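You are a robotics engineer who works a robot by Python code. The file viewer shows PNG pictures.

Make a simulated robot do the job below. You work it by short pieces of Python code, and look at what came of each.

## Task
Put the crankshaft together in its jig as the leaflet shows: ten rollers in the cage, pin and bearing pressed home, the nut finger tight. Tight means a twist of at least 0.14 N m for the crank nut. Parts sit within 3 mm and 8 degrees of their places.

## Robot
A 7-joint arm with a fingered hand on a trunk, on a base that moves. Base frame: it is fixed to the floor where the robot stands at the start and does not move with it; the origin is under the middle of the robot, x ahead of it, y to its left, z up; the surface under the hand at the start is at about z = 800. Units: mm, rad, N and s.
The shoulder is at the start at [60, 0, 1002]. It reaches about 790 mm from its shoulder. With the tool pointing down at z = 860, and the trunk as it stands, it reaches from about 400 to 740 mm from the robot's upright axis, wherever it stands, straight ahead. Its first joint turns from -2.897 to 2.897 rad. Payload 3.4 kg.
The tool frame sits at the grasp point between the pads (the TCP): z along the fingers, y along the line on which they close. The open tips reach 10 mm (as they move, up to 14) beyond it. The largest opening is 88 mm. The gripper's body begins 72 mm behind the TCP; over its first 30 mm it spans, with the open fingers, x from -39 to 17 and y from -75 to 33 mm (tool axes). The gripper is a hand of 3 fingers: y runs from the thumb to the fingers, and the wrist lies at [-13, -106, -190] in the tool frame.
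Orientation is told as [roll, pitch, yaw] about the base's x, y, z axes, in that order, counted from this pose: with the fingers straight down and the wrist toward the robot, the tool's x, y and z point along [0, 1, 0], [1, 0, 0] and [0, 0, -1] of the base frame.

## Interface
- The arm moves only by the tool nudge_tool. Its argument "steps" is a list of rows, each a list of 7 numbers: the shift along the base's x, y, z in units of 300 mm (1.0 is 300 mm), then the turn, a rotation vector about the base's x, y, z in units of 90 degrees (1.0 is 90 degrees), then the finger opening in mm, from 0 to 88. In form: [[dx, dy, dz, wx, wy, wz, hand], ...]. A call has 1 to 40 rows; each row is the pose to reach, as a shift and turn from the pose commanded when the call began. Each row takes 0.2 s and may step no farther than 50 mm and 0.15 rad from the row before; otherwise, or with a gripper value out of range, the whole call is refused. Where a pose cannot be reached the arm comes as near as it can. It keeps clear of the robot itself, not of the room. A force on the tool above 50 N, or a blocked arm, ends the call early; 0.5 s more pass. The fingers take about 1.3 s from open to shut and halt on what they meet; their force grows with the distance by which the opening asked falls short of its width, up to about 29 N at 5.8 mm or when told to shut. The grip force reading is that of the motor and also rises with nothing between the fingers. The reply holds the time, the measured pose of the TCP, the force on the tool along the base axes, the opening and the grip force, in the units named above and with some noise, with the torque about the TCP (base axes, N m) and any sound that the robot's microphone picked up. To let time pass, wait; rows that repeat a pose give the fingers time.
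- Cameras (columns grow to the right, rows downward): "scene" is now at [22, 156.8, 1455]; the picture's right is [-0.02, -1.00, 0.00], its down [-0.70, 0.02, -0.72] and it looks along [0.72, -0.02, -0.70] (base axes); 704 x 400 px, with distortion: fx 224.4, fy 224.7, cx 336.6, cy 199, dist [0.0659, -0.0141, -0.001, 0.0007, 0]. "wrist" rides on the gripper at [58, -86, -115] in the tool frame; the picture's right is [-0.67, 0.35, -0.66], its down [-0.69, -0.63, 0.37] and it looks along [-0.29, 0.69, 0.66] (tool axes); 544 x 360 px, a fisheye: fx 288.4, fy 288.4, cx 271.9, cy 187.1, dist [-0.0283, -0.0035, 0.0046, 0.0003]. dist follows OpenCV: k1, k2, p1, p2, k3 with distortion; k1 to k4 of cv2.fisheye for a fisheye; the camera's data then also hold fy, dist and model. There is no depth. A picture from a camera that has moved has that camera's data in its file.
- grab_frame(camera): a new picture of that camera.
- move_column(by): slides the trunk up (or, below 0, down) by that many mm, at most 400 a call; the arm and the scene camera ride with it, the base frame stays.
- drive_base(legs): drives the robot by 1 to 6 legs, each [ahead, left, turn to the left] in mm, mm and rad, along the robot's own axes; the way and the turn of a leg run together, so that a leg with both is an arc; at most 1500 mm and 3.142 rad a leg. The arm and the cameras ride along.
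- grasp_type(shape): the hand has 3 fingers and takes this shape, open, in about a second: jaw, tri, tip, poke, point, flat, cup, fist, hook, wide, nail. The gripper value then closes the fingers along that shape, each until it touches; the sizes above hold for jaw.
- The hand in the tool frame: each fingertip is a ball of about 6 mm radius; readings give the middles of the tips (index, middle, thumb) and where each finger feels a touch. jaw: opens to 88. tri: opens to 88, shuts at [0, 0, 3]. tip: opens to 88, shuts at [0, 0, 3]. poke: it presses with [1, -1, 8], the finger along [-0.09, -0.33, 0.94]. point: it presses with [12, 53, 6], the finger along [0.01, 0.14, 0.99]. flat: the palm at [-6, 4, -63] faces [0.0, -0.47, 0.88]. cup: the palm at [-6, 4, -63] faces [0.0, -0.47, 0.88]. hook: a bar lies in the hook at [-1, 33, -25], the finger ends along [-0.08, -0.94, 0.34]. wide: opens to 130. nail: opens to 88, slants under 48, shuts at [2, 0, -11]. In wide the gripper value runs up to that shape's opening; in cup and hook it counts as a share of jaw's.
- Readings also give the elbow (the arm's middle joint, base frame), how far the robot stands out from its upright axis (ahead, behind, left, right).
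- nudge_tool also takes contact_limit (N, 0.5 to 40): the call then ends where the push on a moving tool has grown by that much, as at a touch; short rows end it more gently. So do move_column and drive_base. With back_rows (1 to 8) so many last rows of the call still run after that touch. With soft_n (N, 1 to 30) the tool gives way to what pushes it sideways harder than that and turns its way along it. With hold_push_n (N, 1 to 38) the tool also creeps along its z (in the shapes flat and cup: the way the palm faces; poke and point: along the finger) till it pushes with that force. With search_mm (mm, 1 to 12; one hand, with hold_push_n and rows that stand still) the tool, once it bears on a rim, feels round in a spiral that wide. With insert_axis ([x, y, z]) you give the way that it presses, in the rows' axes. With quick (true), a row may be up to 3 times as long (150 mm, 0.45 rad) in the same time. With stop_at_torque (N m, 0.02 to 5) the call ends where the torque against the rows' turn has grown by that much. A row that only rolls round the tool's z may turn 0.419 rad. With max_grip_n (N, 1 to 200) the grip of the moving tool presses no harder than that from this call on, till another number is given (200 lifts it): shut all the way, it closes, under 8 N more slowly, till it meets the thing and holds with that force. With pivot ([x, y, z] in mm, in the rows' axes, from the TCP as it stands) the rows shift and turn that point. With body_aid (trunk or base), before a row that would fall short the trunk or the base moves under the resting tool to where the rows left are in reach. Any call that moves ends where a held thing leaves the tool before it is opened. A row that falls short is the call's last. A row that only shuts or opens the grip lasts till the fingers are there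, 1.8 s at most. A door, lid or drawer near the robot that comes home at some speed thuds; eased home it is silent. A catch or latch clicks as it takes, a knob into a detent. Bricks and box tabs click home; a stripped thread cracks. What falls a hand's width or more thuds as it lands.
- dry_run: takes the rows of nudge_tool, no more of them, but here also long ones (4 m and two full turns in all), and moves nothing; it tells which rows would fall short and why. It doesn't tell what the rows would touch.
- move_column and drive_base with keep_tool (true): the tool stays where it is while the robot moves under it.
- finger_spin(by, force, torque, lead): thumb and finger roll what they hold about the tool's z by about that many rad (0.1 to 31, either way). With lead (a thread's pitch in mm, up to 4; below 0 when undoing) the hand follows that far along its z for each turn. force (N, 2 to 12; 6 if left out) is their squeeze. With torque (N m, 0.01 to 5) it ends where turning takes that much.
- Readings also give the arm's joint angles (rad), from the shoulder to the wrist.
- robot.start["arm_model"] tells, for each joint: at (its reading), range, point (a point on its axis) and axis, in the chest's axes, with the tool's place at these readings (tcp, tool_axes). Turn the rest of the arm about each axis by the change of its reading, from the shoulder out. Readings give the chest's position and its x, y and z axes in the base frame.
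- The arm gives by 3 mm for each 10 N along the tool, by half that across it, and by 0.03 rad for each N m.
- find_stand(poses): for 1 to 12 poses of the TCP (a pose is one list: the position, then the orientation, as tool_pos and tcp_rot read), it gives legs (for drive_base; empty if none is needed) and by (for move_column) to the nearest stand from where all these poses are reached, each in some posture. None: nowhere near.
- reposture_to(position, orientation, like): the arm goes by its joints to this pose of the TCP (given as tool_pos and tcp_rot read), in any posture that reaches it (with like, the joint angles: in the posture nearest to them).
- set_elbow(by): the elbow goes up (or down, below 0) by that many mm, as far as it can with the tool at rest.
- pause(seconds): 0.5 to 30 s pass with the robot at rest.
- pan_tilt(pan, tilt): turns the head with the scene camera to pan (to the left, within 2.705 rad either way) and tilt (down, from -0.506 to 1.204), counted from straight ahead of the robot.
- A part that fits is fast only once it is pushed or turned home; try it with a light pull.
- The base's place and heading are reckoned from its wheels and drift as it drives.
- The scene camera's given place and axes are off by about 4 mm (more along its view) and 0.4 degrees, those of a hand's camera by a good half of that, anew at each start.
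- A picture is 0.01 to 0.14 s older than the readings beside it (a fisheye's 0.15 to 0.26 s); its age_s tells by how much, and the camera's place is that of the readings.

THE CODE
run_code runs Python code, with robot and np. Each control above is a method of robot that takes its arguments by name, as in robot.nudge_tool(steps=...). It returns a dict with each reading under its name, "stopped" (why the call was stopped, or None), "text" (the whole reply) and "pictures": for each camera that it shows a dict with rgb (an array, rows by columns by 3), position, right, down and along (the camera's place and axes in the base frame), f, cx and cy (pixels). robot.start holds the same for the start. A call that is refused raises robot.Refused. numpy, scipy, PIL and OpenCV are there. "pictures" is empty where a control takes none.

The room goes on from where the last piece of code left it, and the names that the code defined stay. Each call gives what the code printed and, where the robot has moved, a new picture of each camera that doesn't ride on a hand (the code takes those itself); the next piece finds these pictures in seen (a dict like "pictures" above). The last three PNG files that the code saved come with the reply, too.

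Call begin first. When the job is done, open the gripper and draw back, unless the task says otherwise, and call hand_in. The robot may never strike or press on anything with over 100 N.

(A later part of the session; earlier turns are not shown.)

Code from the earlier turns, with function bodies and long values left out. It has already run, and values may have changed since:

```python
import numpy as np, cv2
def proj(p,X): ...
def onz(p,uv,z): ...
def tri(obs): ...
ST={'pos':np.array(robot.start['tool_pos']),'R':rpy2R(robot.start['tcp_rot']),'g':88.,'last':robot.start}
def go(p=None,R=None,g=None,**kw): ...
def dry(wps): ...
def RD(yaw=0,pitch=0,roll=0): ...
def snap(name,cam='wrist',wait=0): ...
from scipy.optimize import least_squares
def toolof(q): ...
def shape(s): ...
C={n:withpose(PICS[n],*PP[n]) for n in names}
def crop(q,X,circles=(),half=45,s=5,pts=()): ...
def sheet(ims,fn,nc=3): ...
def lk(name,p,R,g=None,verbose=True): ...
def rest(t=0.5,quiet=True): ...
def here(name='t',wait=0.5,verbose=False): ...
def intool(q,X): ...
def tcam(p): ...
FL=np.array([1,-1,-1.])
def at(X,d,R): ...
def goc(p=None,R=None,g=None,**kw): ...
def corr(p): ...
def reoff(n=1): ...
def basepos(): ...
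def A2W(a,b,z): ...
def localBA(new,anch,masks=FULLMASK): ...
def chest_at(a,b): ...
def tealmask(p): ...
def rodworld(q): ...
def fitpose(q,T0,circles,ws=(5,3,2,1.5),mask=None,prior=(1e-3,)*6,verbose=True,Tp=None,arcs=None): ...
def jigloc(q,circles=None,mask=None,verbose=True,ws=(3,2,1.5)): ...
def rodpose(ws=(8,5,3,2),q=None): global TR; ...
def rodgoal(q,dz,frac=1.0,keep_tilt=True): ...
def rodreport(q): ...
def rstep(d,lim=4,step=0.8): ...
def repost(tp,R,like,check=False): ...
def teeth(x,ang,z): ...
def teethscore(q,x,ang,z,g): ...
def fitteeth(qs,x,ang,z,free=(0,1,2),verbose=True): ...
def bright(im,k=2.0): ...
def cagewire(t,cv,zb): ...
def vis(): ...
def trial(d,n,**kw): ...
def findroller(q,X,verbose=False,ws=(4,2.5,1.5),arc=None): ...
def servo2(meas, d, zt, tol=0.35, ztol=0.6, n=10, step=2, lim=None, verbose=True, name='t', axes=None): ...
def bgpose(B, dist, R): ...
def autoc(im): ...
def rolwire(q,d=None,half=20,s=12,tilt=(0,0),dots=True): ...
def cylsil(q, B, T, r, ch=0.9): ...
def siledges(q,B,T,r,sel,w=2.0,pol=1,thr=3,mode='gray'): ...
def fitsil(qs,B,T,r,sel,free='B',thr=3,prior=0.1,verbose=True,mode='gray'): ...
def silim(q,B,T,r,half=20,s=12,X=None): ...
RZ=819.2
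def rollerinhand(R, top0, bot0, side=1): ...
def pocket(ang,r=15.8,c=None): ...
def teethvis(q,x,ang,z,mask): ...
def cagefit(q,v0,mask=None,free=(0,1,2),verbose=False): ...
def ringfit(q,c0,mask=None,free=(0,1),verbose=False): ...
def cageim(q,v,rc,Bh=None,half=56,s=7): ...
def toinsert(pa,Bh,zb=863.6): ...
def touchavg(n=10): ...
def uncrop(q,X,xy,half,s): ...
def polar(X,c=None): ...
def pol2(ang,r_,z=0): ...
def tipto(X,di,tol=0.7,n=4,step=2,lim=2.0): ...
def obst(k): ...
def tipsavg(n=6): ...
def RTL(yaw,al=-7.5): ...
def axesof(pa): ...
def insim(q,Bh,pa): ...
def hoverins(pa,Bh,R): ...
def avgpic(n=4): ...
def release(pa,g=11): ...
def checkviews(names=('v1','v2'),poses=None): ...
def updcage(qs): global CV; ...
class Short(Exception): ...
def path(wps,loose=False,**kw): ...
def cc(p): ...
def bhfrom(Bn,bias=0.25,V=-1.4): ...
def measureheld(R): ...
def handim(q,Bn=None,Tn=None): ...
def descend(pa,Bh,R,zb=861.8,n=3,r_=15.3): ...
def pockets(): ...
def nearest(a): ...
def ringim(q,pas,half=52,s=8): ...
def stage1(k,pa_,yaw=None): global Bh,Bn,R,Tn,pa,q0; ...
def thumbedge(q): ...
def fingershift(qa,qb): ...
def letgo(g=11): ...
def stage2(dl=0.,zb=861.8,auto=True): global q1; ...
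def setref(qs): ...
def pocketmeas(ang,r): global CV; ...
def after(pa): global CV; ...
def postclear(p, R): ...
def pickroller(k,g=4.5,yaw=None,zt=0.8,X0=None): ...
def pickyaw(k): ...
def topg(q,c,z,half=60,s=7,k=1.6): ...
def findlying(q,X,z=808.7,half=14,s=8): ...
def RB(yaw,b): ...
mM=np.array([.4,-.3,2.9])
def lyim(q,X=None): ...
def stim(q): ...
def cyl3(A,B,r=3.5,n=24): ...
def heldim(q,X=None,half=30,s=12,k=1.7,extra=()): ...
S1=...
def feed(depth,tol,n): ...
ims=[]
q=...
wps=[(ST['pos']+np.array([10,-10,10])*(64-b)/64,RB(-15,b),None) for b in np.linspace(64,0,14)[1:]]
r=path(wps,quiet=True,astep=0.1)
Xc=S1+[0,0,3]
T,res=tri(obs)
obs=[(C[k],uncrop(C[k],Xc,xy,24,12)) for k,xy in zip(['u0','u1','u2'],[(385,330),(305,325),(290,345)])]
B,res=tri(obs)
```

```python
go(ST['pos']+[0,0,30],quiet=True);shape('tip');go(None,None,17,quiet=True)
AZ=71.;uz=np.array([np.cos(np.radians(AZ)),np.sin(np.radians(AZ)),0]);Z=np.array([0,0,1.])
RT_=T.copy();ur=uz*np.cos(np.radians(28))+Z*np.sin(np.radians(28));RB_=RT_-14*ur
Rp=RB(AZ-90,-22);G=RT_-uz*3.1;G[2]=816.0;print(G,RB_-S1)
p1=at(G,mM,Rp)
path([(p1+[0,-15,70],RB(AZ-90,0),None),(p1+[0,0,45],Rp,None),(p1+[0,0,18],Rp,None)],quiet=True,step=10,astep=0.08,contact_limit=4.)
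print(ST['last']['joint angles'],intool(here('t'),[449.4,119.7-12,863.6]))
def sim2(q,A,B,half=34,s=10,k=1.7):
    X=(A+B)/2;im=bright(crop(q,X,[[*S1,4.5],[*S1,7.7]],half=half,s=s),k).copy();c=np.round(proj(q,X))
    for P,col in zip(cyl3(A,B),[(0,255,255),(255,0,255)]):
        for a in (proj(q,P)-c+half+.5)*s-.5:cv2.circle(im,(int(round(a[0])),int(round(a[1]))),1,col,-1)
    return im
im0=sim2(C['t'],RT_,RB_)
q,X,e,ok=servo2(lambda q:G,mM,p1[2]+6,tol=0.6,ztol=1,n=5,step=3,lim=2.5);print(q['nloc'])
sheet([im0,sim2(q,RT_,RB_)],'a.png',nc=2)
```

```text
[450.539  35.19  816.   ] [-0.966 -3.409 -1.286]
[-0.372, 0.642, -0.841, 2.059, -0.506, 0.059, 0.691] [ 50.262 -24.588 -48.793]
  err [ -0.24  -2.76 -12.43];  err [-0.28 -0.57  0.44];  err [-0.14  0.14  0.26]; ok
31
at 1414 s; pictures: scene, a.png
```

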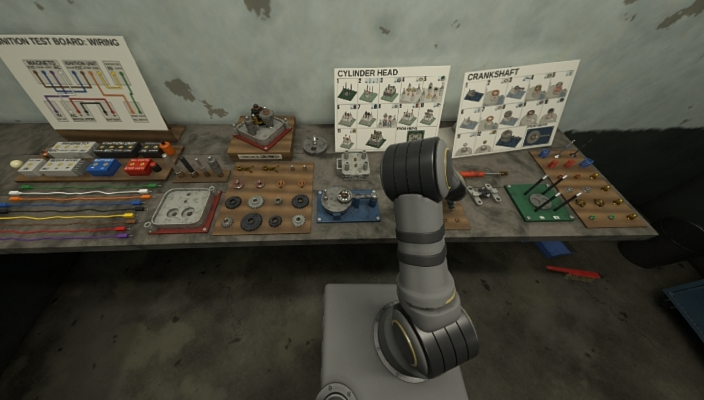

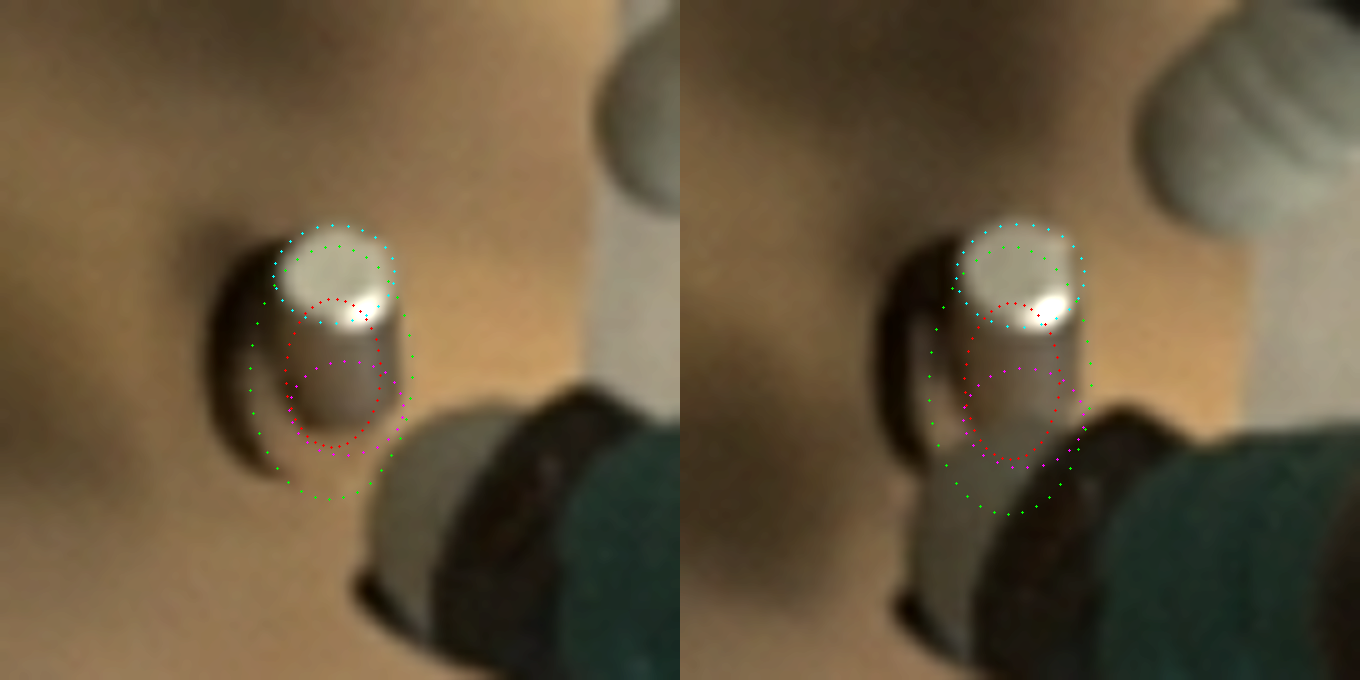

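```python
RB_=RB_+[0.7,0.7,-0.4];ur=(RT_-RB_)/np.linalg.norm(RT_-RB_);RB_=RT_-14*ur;print(ur,np.degrees(np.arcsin(ur[2])))
G2=G+[0.2,0.2,0]
q,X,e,ok=servo2(lambda q:G2,mM,p1[2],tol=0.45,ztol=0.4,n=14,step=2,lim=2.5);ims=[sim2(q,RT_,RB_)]
if ok:
    t,Rm=toolof(q);dA=Rm.T@(RT_-t);dB=Rm.T@(RB_-t);print(dA,dB)
    go(None,None,3.5,max_grip_n=2.5,hold=5,quiet=True);tipsavg(2);q=here('t');ims.append(sim2(q,RT_,RB_));print(ST['last']['mean force'])
sheet(ims,'a.png',nc=2)
```

```text
[0.248 0.818 0.519] 31.273858766154188
  err [-0.49  0.04 -6.05];  err [ 0.12  0.67 -2.57];  err [1.8  0.1  1.55];  err [-0.37 -0.72  0.67];  err [-1.38  1.23 -2.76];  err [ 1.11 -0.71  0.39];  err [ 0.81 -0.54  0.29];  err [0.16 0.77 1.28];  err [ 0.22 -0.57 -0.27];  err [0.41 1.22 1.45];  err [-0.34 -1.14 -1.44];  err [-0.58  0.69 -0.52];  err [-0.21 -0.07 -0.05]; ok
[ 3.087 -0.614  2.321] [-5.275 -0.066 13.536]
tips [[1.2, 7.6, 3.2], [0.7, -7.9, 1.5]] touch [[1.0, 4.2, 3.9], [1.5, -2.4, 3.4]] gap 5.1 grip 1.9
[0.42, 0.35, 0.38]
at 1433 s; pictures: scene, a.png
```

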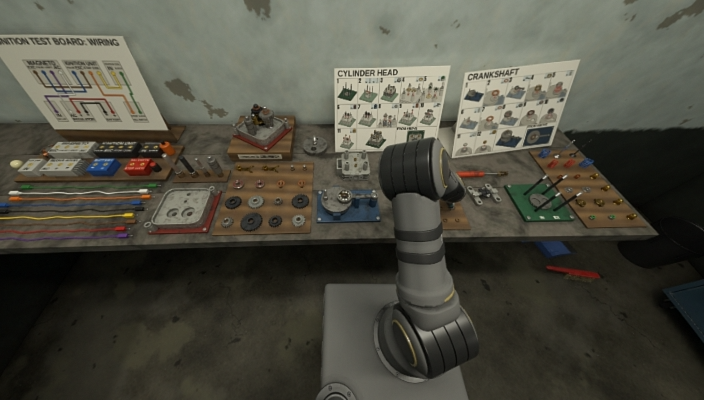

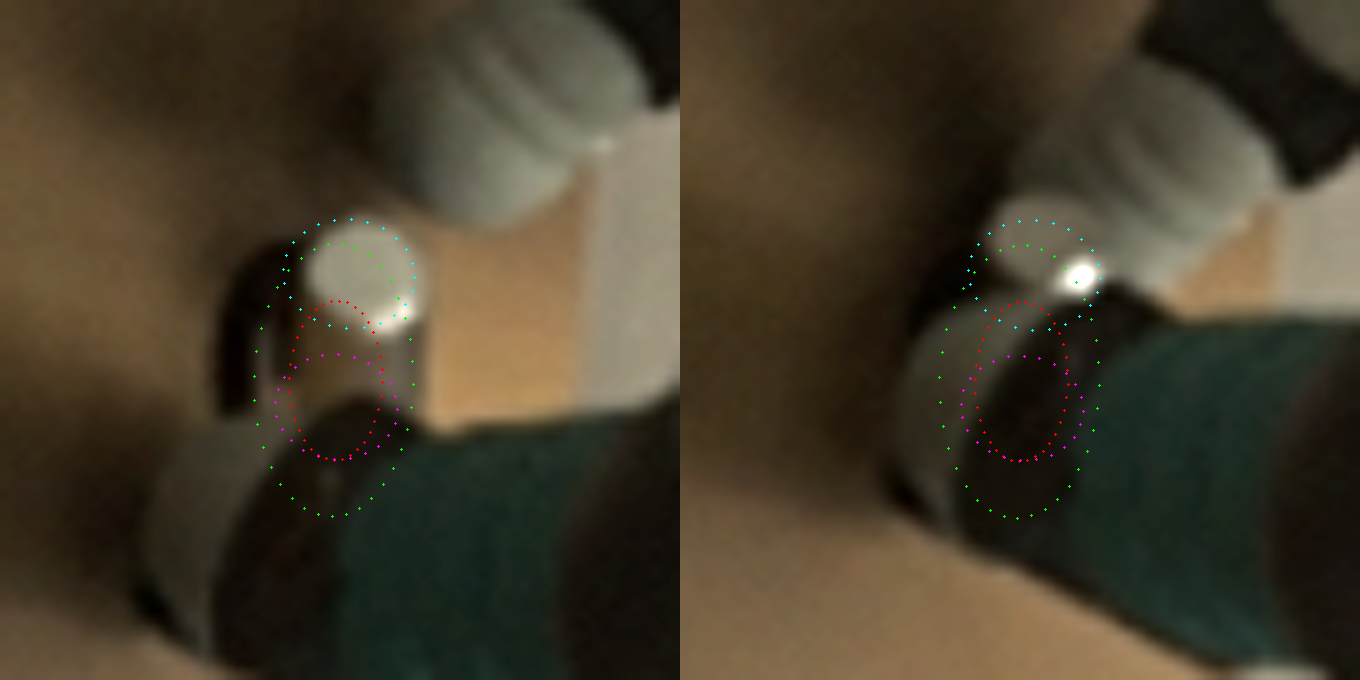

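```python
dA=np.array([2.8,0.8,1.7]);dB=np.array([-5.5,0.5,12.9])
B0=ST['pos']+ST['R']@dB;q=C['t'];t,Rm=toolof(q);print('B vision',t+Rm@dB-S1,'B cmd',B0-S1)
def Bpath(f):return B0+uz*2.7*f+Z*(0.9*np.sin(np.pi*min(f*1.5,1)/2)-1.1*f)
ims=[]
for f0,f1 in[(0,.35),(.35,.68),(.68,1)]:
    wps=[(at(Bpath(f),dB,RB(AZ-90,-22+59*f)),RB(AZ-90,-22+59*f),None) for f in np.linspace(f0,f1,7)[1:]]
    r=path(wps,quiet=True,astep=0.1);q=here('t');t,Rm=toolof(q);A_,B_=t+Rm@dA,t+Rm@dB
    print(f1,(B_-S1).round(1),q['nloc'],ST['last'].get('touch'),ST['last']['mean force'],ST['last']['joint angles']);ims.append(sim2(q,A_,B_,half=30,s=9))
    if r['stopped'] or not ST['last'].get('touch'):break
sheet(ims,'a.png',nc=3)
```

```text
B vision [ 0.298 -3.516 -1.173] B cmd [ 0.041 -6.401 -2.788]
0.35 [-0.  -2.5 -2.2] 35 [[1.5, 2.6, 3.3], None, [2.4, -4.2, 2.8]] [-0.19, -0.33, -0.07] [0.513, 0.475, -0.08, 2.072, -0.698, -0.061, 0.677]
0.68 [ 0.3 -1.5 -2.7] 52 [[1.7, 3.0, 3.8], None, [2.5, -3.1, 2.9]] [0.01, -0.03, -0.4] [1.559, 0.777, 0.897, 2.03, -1.182, 0.08, 0.824]
1 [-0.1 -2.  -2.6] 239 [[1.7, 2.6, 4.1], None, [2.4, -2.8, 3.1]] [-0.08, -0.32, 0.09] [1.92, 1.346, 1.237, 1.93, -1.04, 0.346, 0.379]
at 1439 s; pictures: scene, a.png
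```

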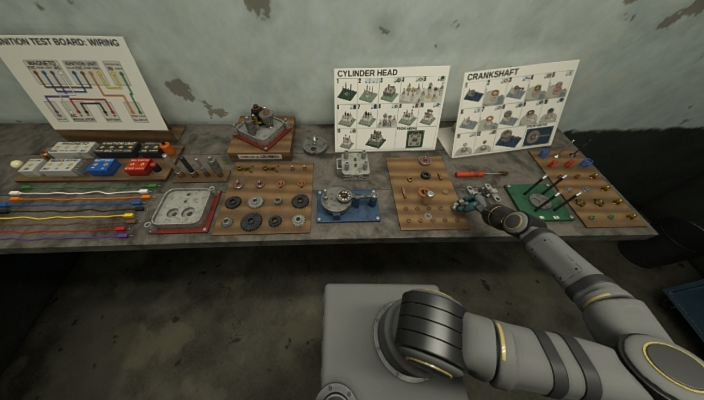

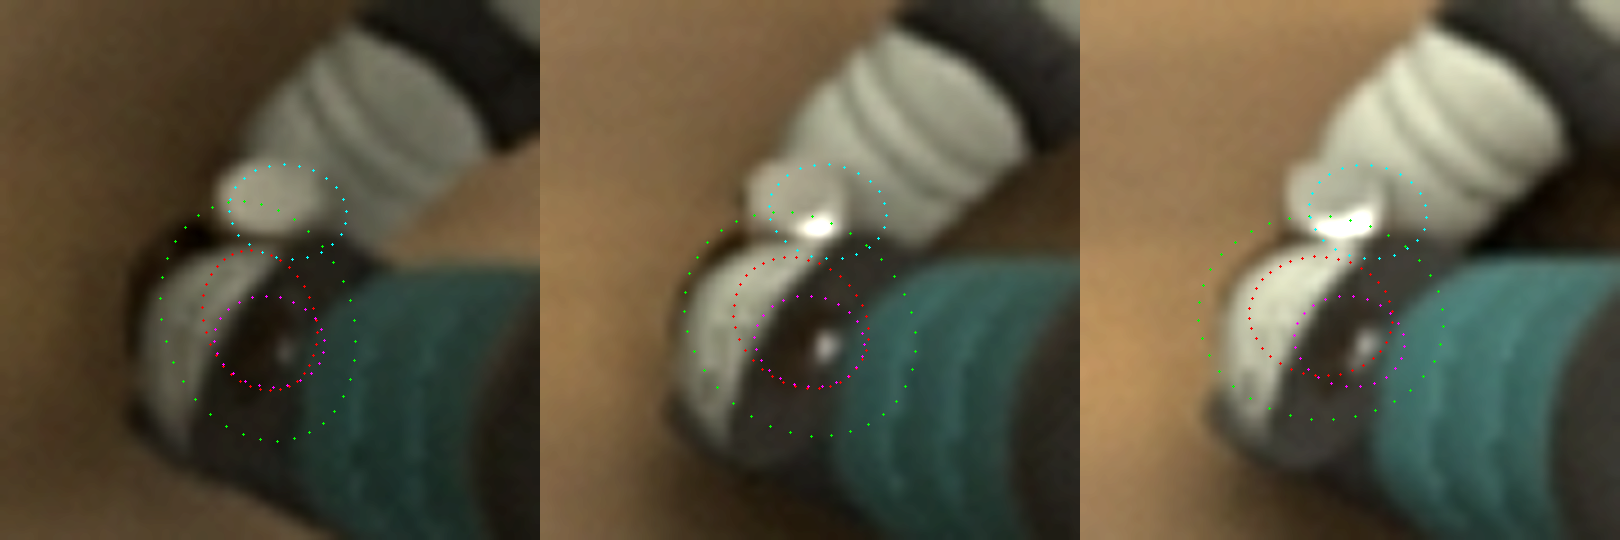

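```python
ims=[]
for g in(8,20):
    go(None,None,g,quiet=True,hold=1);q=here('t');ims.append(sim2(q,np.r_[S1[:2],RZ],np.r_[S1[:2],805.2],half=30,s=9))
sheet(ims,'a.png',nc=2)
```

```text
at 1442 s; pictures: scene, a.png
```

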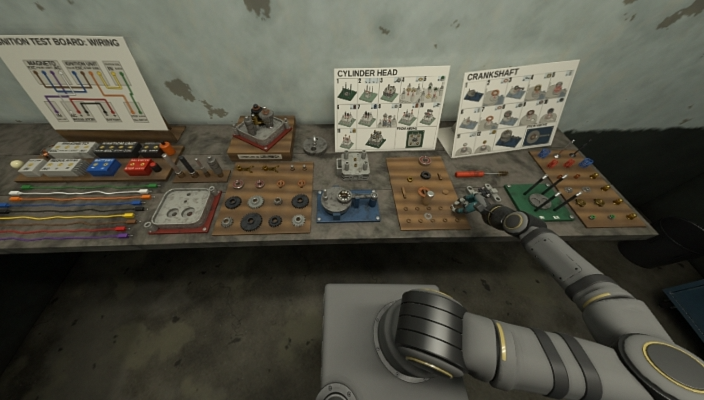

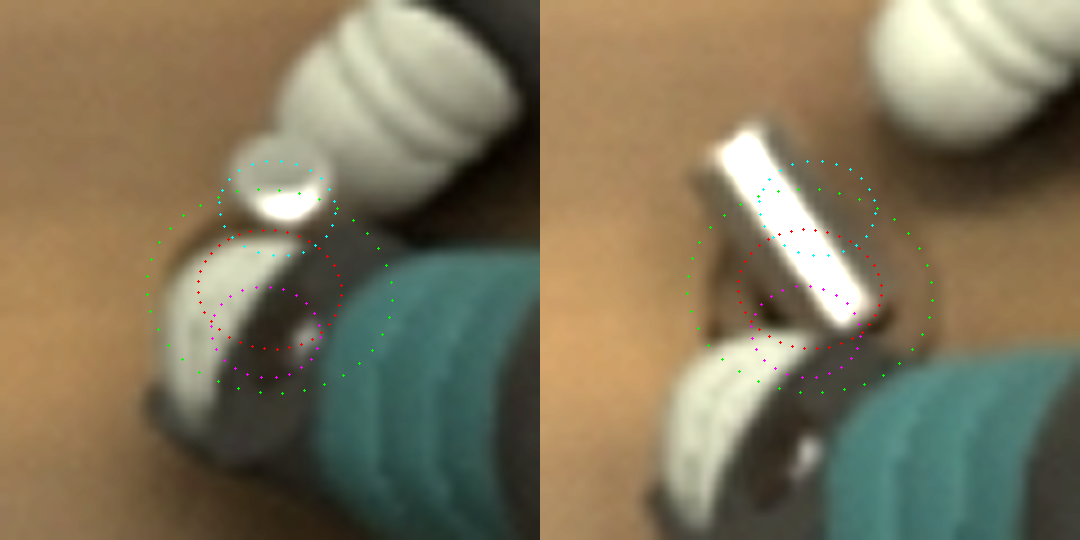

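```python
C['u0']=q
go(ST['pos']+[0,0,14]+ST['R']@[0,0,-6],quiet=True,step=3)
go(ST['pos']+[0,0,16],quiet=True,step=8)
wps=[(ST['pos']+np.array([15,-25,0])*(37-b)/37,RB(-19,b),None) for b in np.linspace(37,0,9)[1:]]
r=path(wps,quiet=True,astep=0.1);here('u1')
lk('u2',[480,25,845],RD(25))
go([480,-5,850],RD(-5),quiet=True,astep=0.1);lk('u3',[470,-5,832],RB(-5,-25));print(ST['last']['joint angles'])
S2=np.array([439.5,68.5,810.3]);Xc=S1+[0,0,3]
sheet([bright(crop(C[k],Xc,[[*S1,4.6],[*S1,7.7],[*S1[:2],805.2,7.7]],half=22,s=10),1.7) for k in('u0','u1','u2','u3')]+[bright(crop(C[k],S2,[[*S2,4.6],[*S2,7.7],[*S2[:2],805.2,7.7],[*S2[:2],805.2,4.6]],half=22,s=10),1.7) for k in('u0','u1','u2','u3')],'a.png',nc=4)
```

```text
loc 283 [ 1.362  0.587  0.138 -0.     1.125  0.619] 0.19
loc 59 [ 0.516  1.849 -2.272  0.068  1.981  0.5  ] 0.3
[1.204, 0.677, 0.773, 2.004, -1.997, 0.541, 1.246]
at 1453 s; pictures: scene, a.png
```

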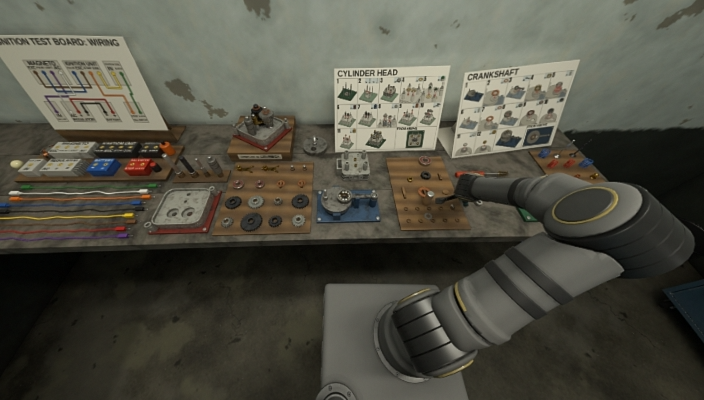

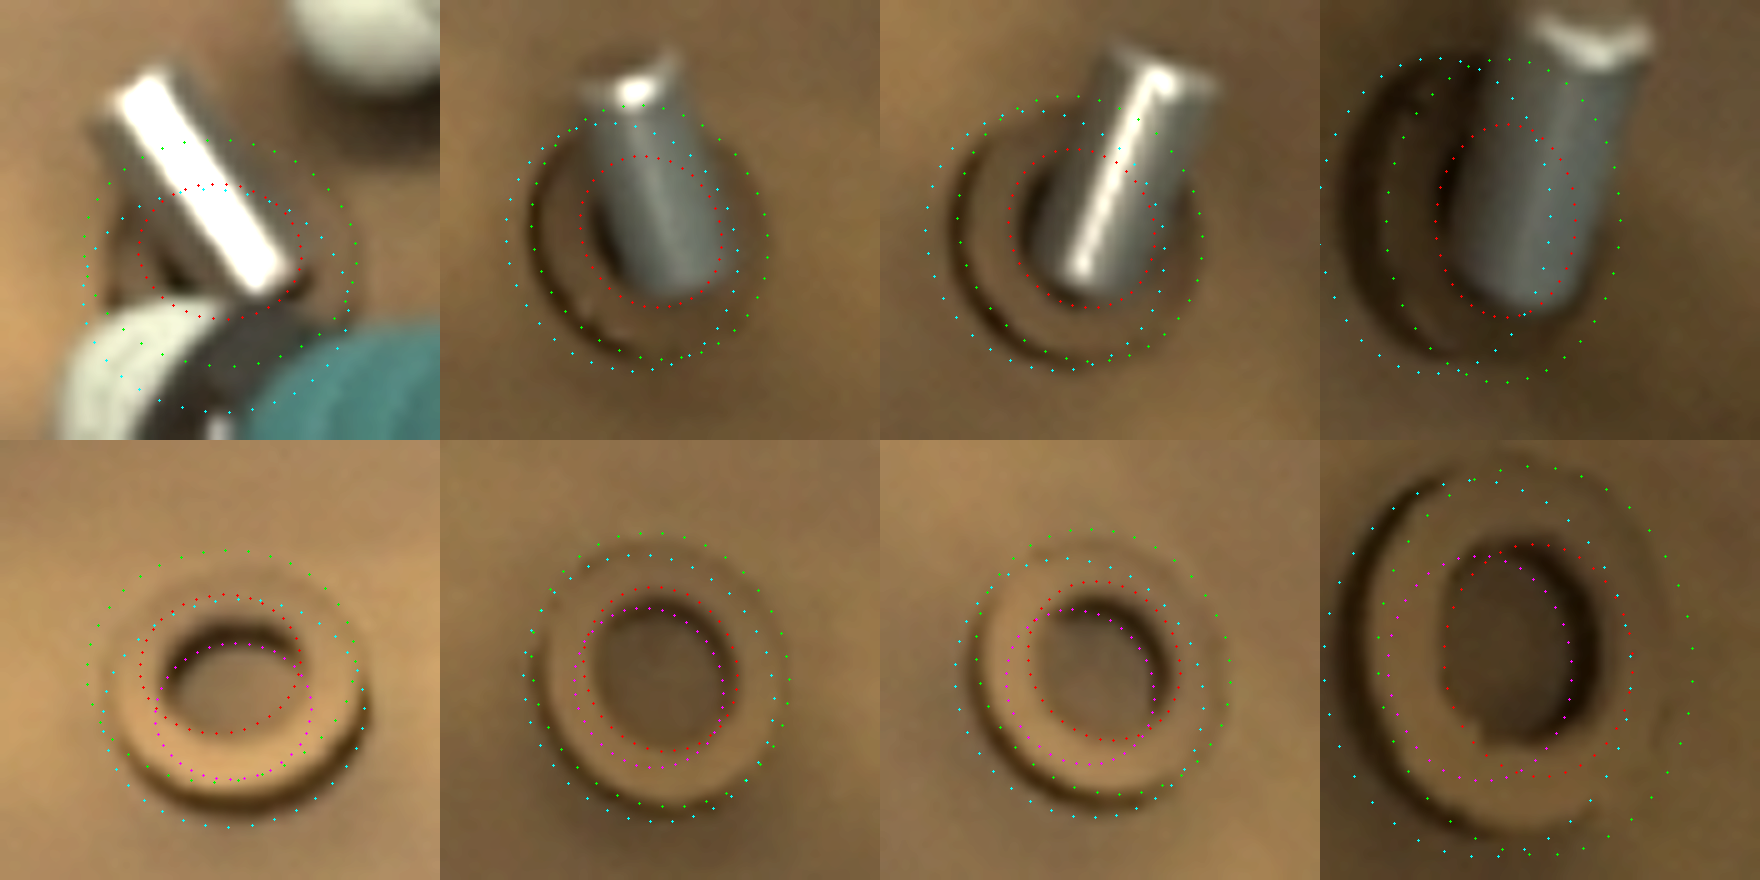

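```python
ks=('u0','u1','u2','u3')
# inner rim points picked on the empty socket: far (dark) edge and near edge in each view
def fitring(pts):
    def f(x):
        out=[]
        for k,X,xy in pts:
            P=onz(C[k],uncrop(C[k],X,xy,22,10),x[2]);out.append(np.hypot(*(P[:2]-x[:2]))-x[3])
        return out
    return least_squares(f,[*S2[:2],808.3,4.])
P=[('u0',S2,p) for p in[(235,183),(160,240),(303,225),(230,298)]]+[('u1',S2,p) for p in[(215,152),(152,225),(297,245),(225,305)]]+[('u2',S2,p) for p in[(215,157),(152,225),(290,235),(225,303)]]+[('u3',S2,p) for p in[(190,98),(122,205),(283,205),(205,305)]]
s=fitring(P);print(s.x,np.round(s.fun,2))
obs=[(C[k],uncrop(C[k],Xc,xy,22,10)) for k,xy in zip(ks,[(128,88),(185,65),(285,62),(272,12)])]
T,res=tri(obs);print(T,res,T-S1)
obs=[(C[k],uncrop(C[k],Xc,xy,22,10)) for k,xy in zip(ks,[(255,280),(232,270),(205,265),(195,275)])]
B,res=tri(obs);print(B,res,B-S1,np.linalg.norm(T-B),(T-B)/np.linalg.norm(T-B))
```

```text
[440.423  68.391 807.347   4.21 ] [-0.52  0.03 -0.04 -0.17 -0.   -0.04  0.51  0.32  0.23  0.21 -0.13 -0.01  0.37 -0.38  0.02 -0.39]
[455.826  35.895 815.483] [array([-0. , -0.6]), array([-0.3, -0.3]), array([0.3, 0.2]), array([-0.7,  0.9])] [7.336 6.052 5.183]
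[446.915  27.85  810.371] [array([-0.2, -0.4]), array([ 0.2, -0.3]), array([-0.7,  0.6]), array([ 0. , -0.2])] [-1.575 -1.992  0.071] 13.048236512691572 [0.683 0.617 0.392]
at 1453 s; pictures: none, as the robot has not moved
```

```python
S1=np.array([449.2,29.9,807.5]);RT_=T.copy()
AZ=np.degrees(np.arctan2(*(RT_-S1)[[1,0]]));uz=np.array([np.cos(np.radians(AZ)),np.sin(np.radians(AZ)),0]);print(AZ)
rows=[]
for el in(28,37):
    ur=uz*np.cos(np.radians(el))+Z*np.sin(np.radians(el));rows+=[sim2(C[k],RT_,RT_-14*ur,half=22,s=10) for k in ks]
sheet(rows,'a.png',nc=4)
```

```text
42.139683275063774
at 1453 s; pictures: a.png
```

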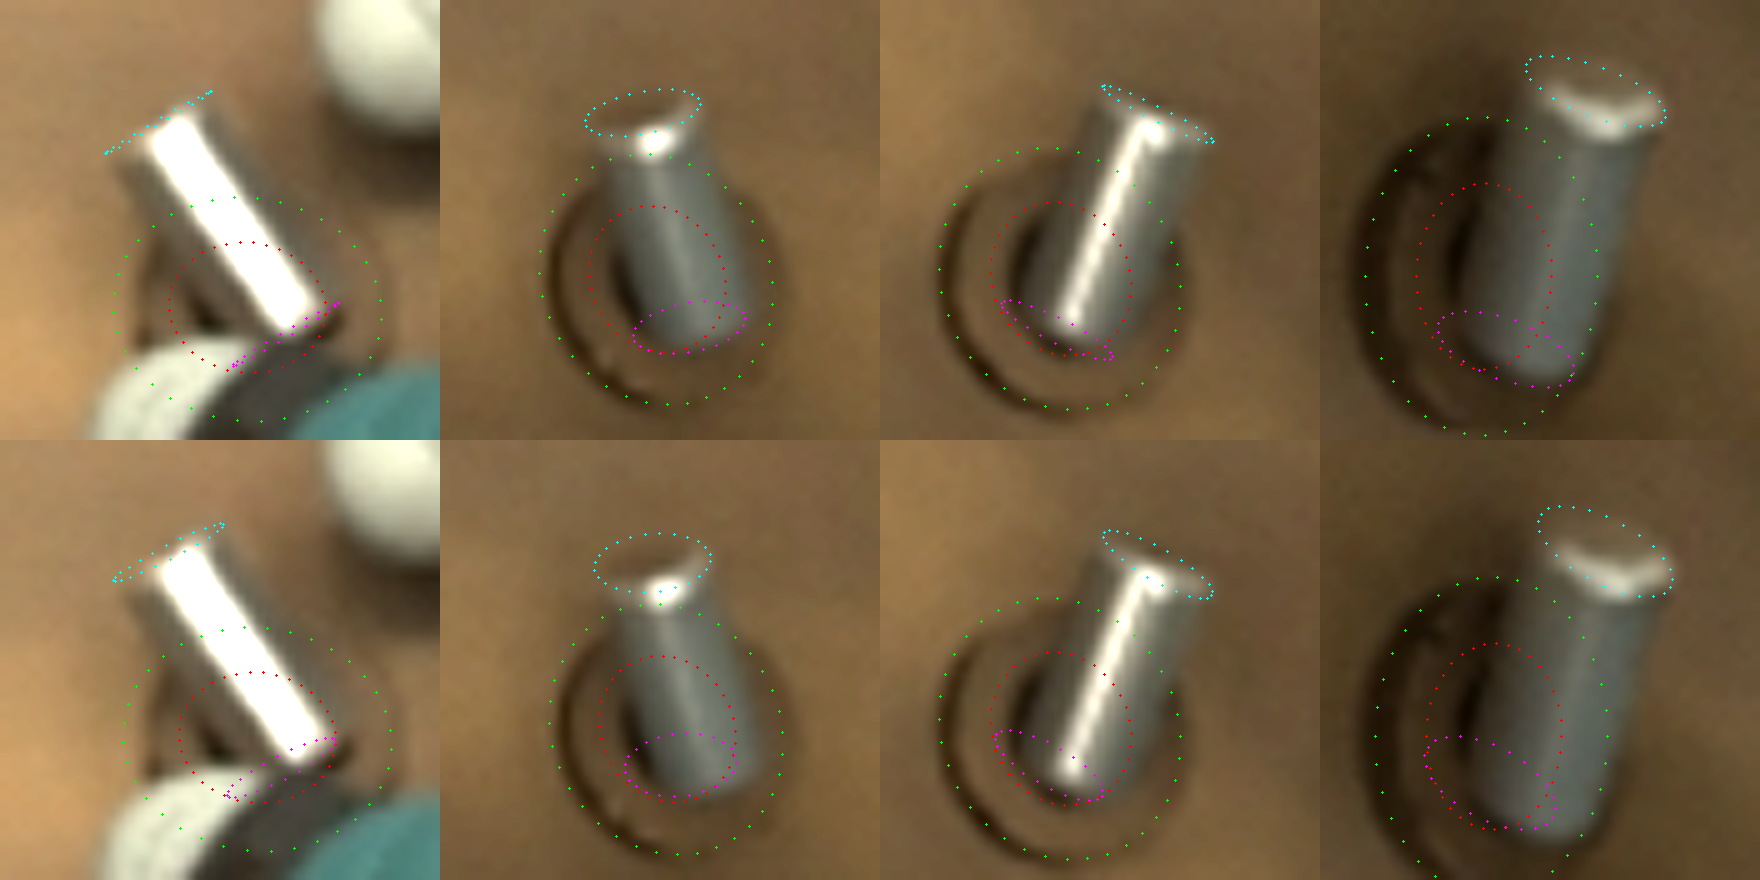

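```python
S1=np.array([449.0,29.6,808.7]);AZ=43.;uz=np.array([np.cos(np.radians(AZ)),np.sin(np.radians(AZ)),0])
ur=uz*np.cos(np.radians(27))+Z*np.sin(np.radians(27));RT_=T-0.3*ur;RB_=RT_-14*ur
Rp=RB(AZ-90,-10);G=RT_-3.2*ur+[0,0,0.5];print(G)
p1=at(G,mM,Rp)
path([(ST['pos']+[0,0,60],RD(-5),17),(p1+[10,-10,85],RB(AZ-90,0),None),(p1+[0,0,60],Rp,None),(p1+[0,0,18],Rp,None)],quiet=True,step=12,astep=0.08)
q=here('t');print(ST['last']['joint angles'],intool(q,[449.4,119.7,863.6]),q['nloc'])
im0=sim2(q,RT_,RB_)
q,X,e,ok=servo2(lambda q:G,mM,p1[2]+6,tol=0.6,ztol=1,n=5,step=3,lim=2.5);print(q['nloc'])
sheet([im0,sim2(q,RT_,RB_)],'a.png',nc=2)
```

```text
[453.545  33.768 814.394]
[0.918, 0.6, 0.632, 1.944, -1.473, 0.792, 1.703] [ 47.063 -64.223 -35.87 ] 23
  err [  0.38  -3.83 -13.39];  err [-0.28  1.09  0.41];  err [-0.9  -0.04  1.14];  err [0.38 0.23 1.19];  err [ 1.01 -2.16 -1.45];  err [-0.6   0.82  1.16]; not reached
8
at 1465 s; pictures: scene, a.png
```

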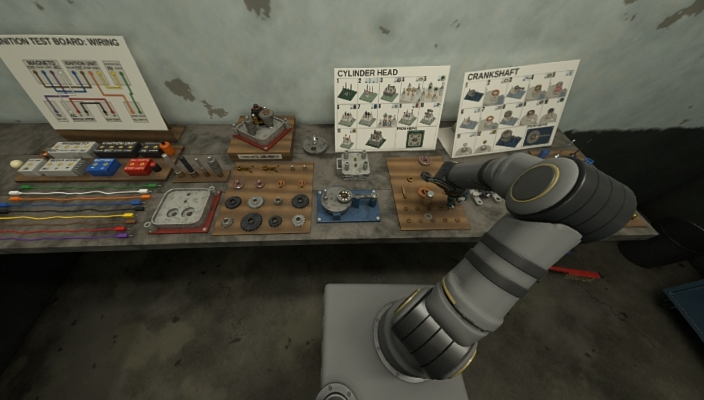

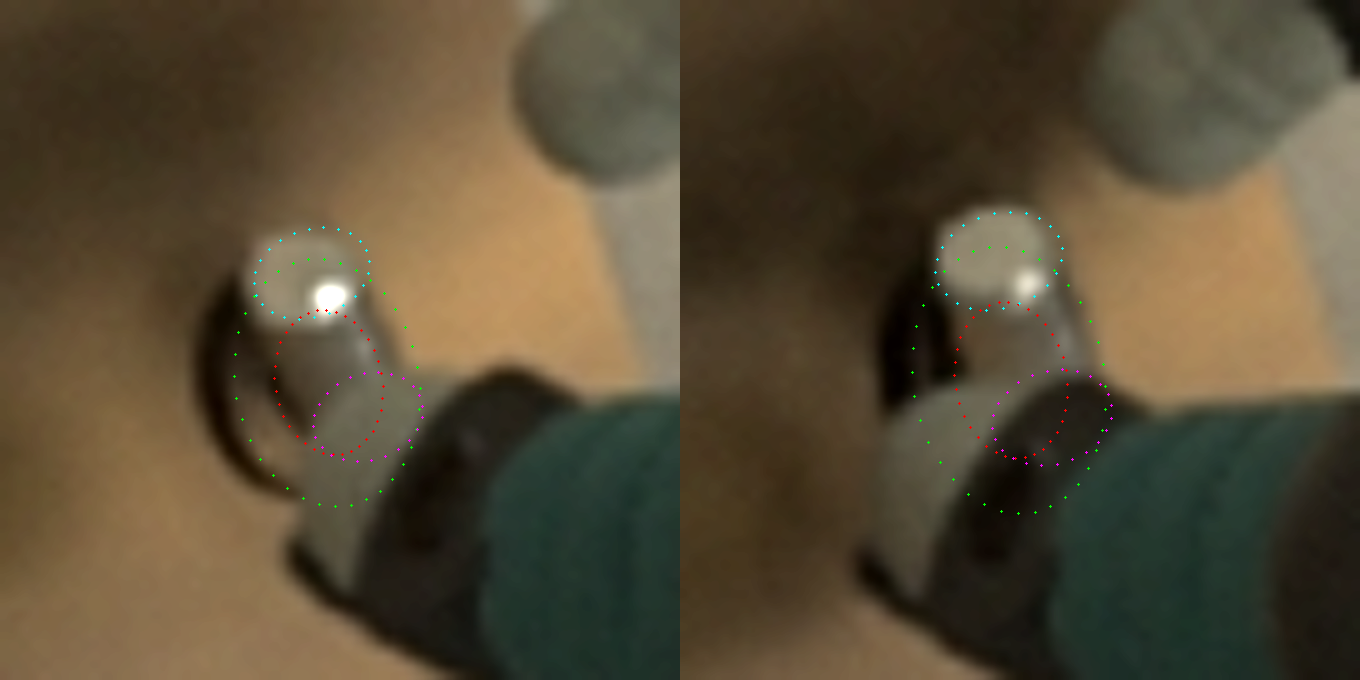

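```python
_here0=here
MODE={'loc':True}
def here(name='t',wait=0.5,verbose=False):
    if MODE['loc']:return _here0(name,wait,verbose)
    rest(wait);q=corr(snap(name));q['nloc']=0;C[name]=q;return q
def track(q0,uv0,q,uv_pred,h=7,rad=7):
    f=lambda q:np.log(q['rgb'].astype(np.float32)[...,2]+6)
    a=cv2.getRectSubPix(f(q0),(2*h+1,2*h+1),tuple(map(float,uv0)));b=cv2.getRectSubPix(f(q),(2*(h+rad)+1,)*2,tuple(map(float,uv_pred)))
    a=cv2.resize(a,None,fx=4,fy=4,interpolation=cv2.INTER_CUBIC);b=cv2.resize(b,None,fx=4,fy=4,interpolation=cv2.INTER_CUBIC)
    m=cv2.matchTemplate(b,a,cv2.TM_CCOEFF_NORMED);_,s,_,l=cv2.minMaxLoc(m);return np.array(uv_pred)+np.array(l)/4-rad,s
qref=q;uvref=uncrop(q,(RT_+RB_)/2,(995-680,257),34,10)
MODE['loc']=False
def measG(q):
    global RT2
    uv,s=track(qref,uvref,q,proj(q,RT2));
    if s>0.7:RT2=onz(q,uv,RT_[2])
    else:print('[weak',round(s,2),']')
    return RT2+(G-RT_)
q=here('t');RT2=onz(q,uvref,RT_[2]);print(RT2,RT_)
q,X,e,ok=servo2(measG,mM,p1[2]+2.5,tol=0.6,ztol=0.8,n=5,step=2,lim=2.5)
q,X,e,ok=servo2(measG,mM,p1[2],tol=0.5,ztol=0.4,n=12,step=2,lim=2.5);ims=[sim2(q,RT2,RT2-14*ur)];print(ST['last'].get('touch'))
sheet(ims,'a.png',nc=1)
```

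```text
[455.812  34.566 815.347] [455.63   35.713 815.347]
  err [-0.38  0.39 -2.98];  err [-0.3   1.38  0.3 ];  err [-0.94  1.32  0.73];  err [-0.54  0.84  0.2 ];  err [-0.   -1.36 -1.15];  err [-0.01  0.13  0.8 ]; not reached
  err [ 0.04  0.13 -1.75];  err [ 0.21 -0.47 -0.97];  err [ 0.16 -0.52 -1.02];  err [0.4  1.   1.08];  err [0.41 1.09 1.11];  err [-0.84 -0.13 -0.48];  err [ 0.37  0.14 -0.24]; ok
None
at 1479 s; pictures: scene, a.png
```

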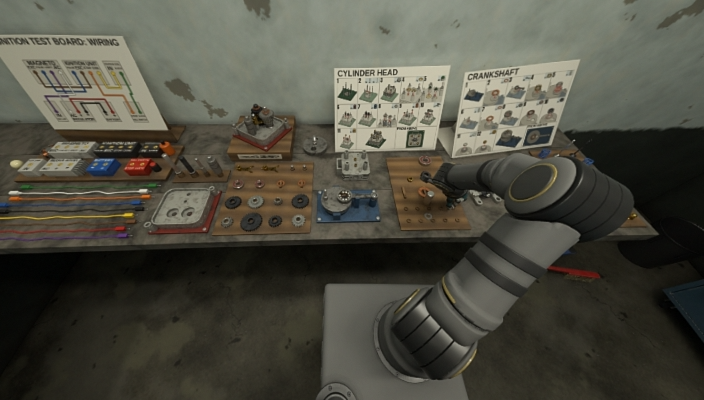

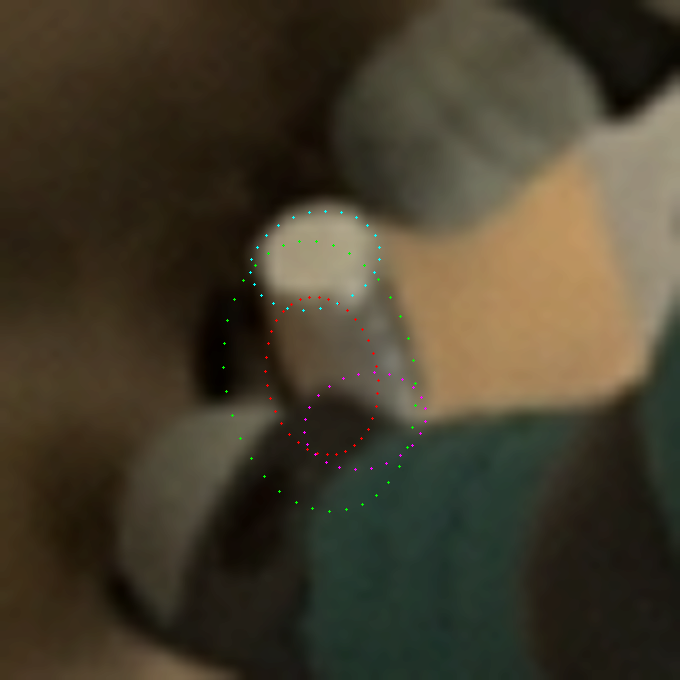

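```python
t,Rm=toolof(q);dA=Rm.T@(RT2-t);axT=Rm.T@ur;print(dA,axT)
go(None,None,4,max_grip_n=2.5,hold=5,quiet=True);tipsavg(2);q=here('t');ims=[sim2(q,RT2,RT2-14*ur,half=30,s=9)]
tc=ST['last'].get('touch')
if tc and tc[0] and tc[2]:
    dA[1]=(tc[0][1]+tc[2][1])/2*0.6;axT[1]=0;axT/=np.linalg.norm(axT);dB=dA-14*axT
    bfin=np.degrees(np.arctan2(axT[0],-axT[2]));print('final beta',bfin,RB(-15,bfin)@axT)
    go(ST['pos']+[0,0,5]+ur*2,quiet=True,step=1.5);go(ST['pos']+[0,0,6],quiet=True,step=3)
    q=here('t');t,Rm=toolof(q);ims.append(sim2(q,t+Rm@dA,t+Rm@dB,half=30,s=9));print(ST['last'].get('touch'))
    P0_=ST['pos']+ST['R']@mM;P1_=np.array([476,48,830.])
    wps=[(at(P0_+(P1_-P0_)*f,mM,RB(AZ-90+(-15-AZ+90)*f,-10+(bfin+10)*f)),RB(AZ-90+(-15-AZ+90)*f,-10+(bfin+10)*f),None) for f in np.linspace(0,1,19)[1:]]
    dry(wps)
sheet(ims,'a.png',nc=2)
```

```text
[ 3.459 -0.166  1.659] [ 0.803 -0.005 -0.596]
tips [[0.8, 7.9, 2.9], [-0.1, -8.8, 1.5]] touch [[0.4, 3.8, 4.6], [1.2, -4.2, 3.0]] gap 6.2 grip 2.4
final beta 53.44377897841534 [0. 0. 1.]
[[0.9, 2.2, 4.1], None, [1.4, -3.6, 2.5]]
every row is in reach
fingertips at the last pose, as now bent (base frame): [[483.0, 51.0, 830.0], [463.0, 13.0, 851.0], [467.0, 54.0, 830.0]]
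at 1485 s; pictures: scene, a.png
```

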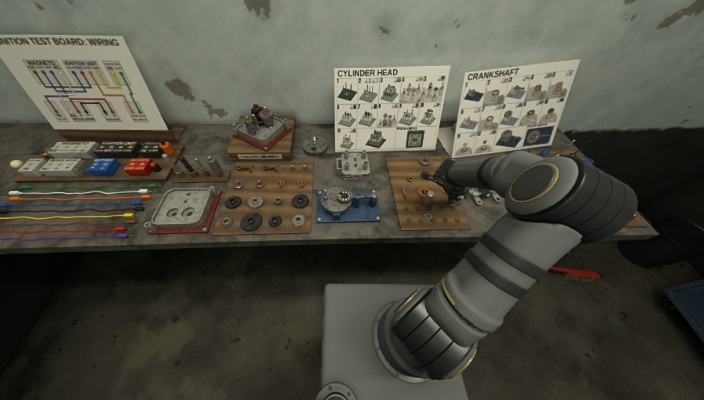

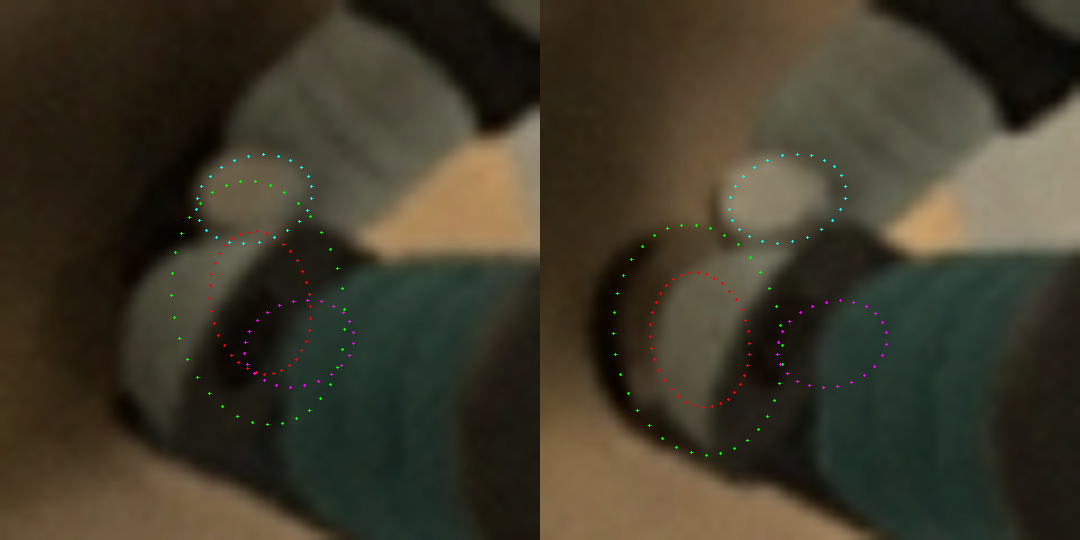

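```python
MODE['loc']=True
dA+=np.array([0.5,-0.2,0.6]);dB=dA-14*axT
r=path(wps,quiet=True,astep=0.1);q=here('t');t,Rm=toolof(q);print((t+Rm@dB).round(1),q['nloc'],ST['last'].get('touch'),ST['last']['joint angles'])
ims=[sim2(q,t+Rm@dA,t+Rm@dB,half=30,s=9)]
if ST['last'].get('touch'):
    go(ST['pos']+[0,0,807.2-(t+Rm@dB)[2]],quiet=True,step=3,contact_limit=2.5);q=here('t');t,Rm=toolof(q);print((t+Rm@dB).round(1),q['nloc'],ST['last'].get('touch'))
    ims.append(sim2(q,t+Rm@dA,t+Rm@dB,half=30,s=9))
sheet(ims,'a.png',nc=2)
```

```text
[476.3  49.4 819.7] 400 [[2.5, 3.3, 3.8], None, [1.4, -4.1, 2.6]] [1.616, 1.127, 0.864, 1.738, -2.428, -0.499, 2.135]
[475.9  50.3 806.6] 351 [[1.7, 2.8, 3.7], None, [1.2, -4.3, 2.9]]
at 1491 s; pictures: scene, a.png
```

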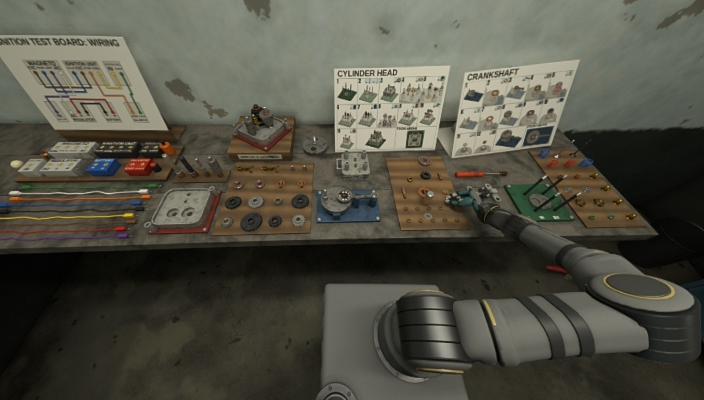

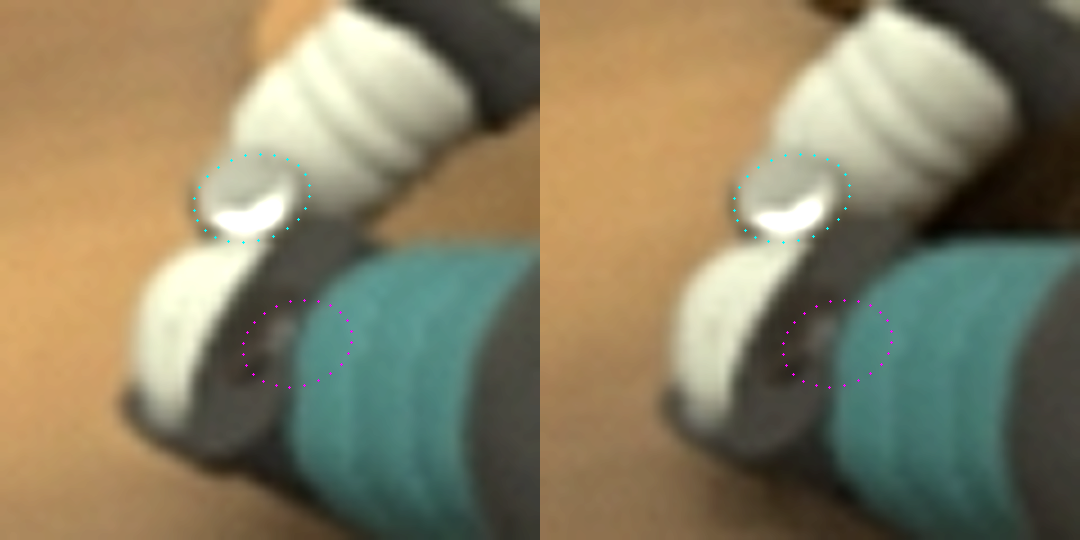

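```python
q0=q;uv0=proj(tcam(q0),dA*FL);ims=[]
for i in range(4):
    r=go(ST['pos']+[0,0,-1.6 if i==0 else -1.0],quiet=True,step=0.8,contact_limit=1.5);q=here('t');t,Rm=toolof(q)
    uv,s=track(q0,uv0,q,uv0,h=5,rad=5);print((t+Rm@dB).round(1),'top shift px',(uv-uv0).round(2),round(s,2),ST['last'].get('touch'),ST['last']['mean force'])
    ims.append(sim2(q,t+Rm@dA,t+Rm@dB,half=30,s=7))
    if r['stopped'] or np.linalg.norm(uv-uv0)>0.7 or (t+Rm@dB)[2]<804.3:break
sheet(ims,'a.png',nc=len(ims))
```

```text
[475.6  51.9 805.4] top shift px [0. 0.] 1.0 [[2.0, 2.9, 3.9], None, [0.7, -3.6, 3.0]] [-0.4, -0.23, 0.02]
[476.1  50.8 805.2] top shift px [0. 0.] 1.0 [[2.2, 2.7, 3.9], None, [1.4, -3.7, 3.0]] [0.4, 0.19, 0.38]
stopped=stopped in row 2: the force on the tool changed by as much as was asked; the commanded pose now lies on the row's line, as far along as the tool got | clock=1495.1 | tool_pos=[474.5, 50.4, 815.5] | tcp_rot=[0.935, -0.002, -0.265] | ft_force=[1.0, -0.2, 0.6] | ft_torque=[0.02, -0.01, 0.0] | finger_gap=5.9 | grip_force=2.3 {'touch': [[2.1, 2.9, 2.4], None, [0.0, -2.6, 3.2]], "joints allow a turn about the tool's z of": [0.698, -1.571], 'stopped in row 2': "the force on the tool changed by as much as was asked; the commanded pose now lies on the row's line, as far along as the tool got"}
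[474.9  50.8 804. ] top shift px [-0.5 -2. ] 0.93 [[2.0, 3.8, 3.6], None, [1.8, -2.9, 3.1]] [0.43, -0.06, 1.39]
at 1496 s; pictures: scene, a.png
```

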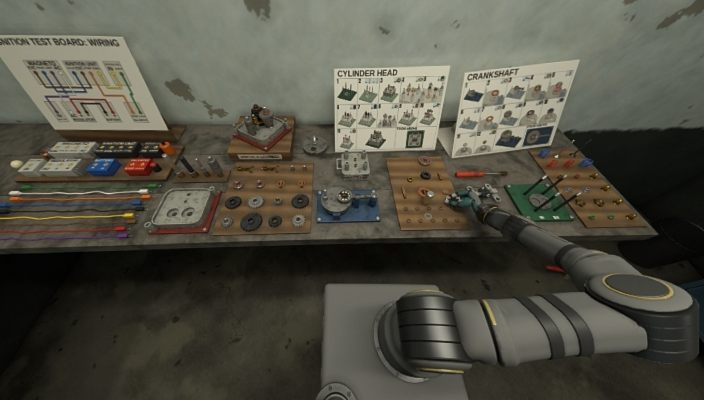

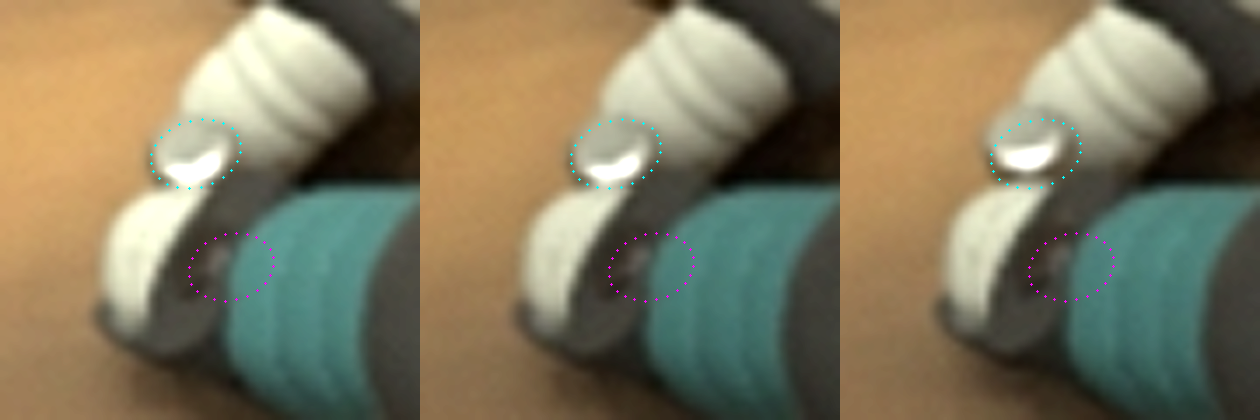

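```python
ims=[];Xs=t+Rm@dB;Xs[2]=805.2
for g in(7.5,11,22):
    go(None,None,g,quiet=True,hold=1);q=here('t');print(ST['last'].get('touch'));ims.append(sim2(q,Xs+[0,0,14],Xs,half=30,s=9))
sheet(ims,'a.png',nc=3)
```

```text
None
None
None
at 1499 s; pictures: scene, a.png
```

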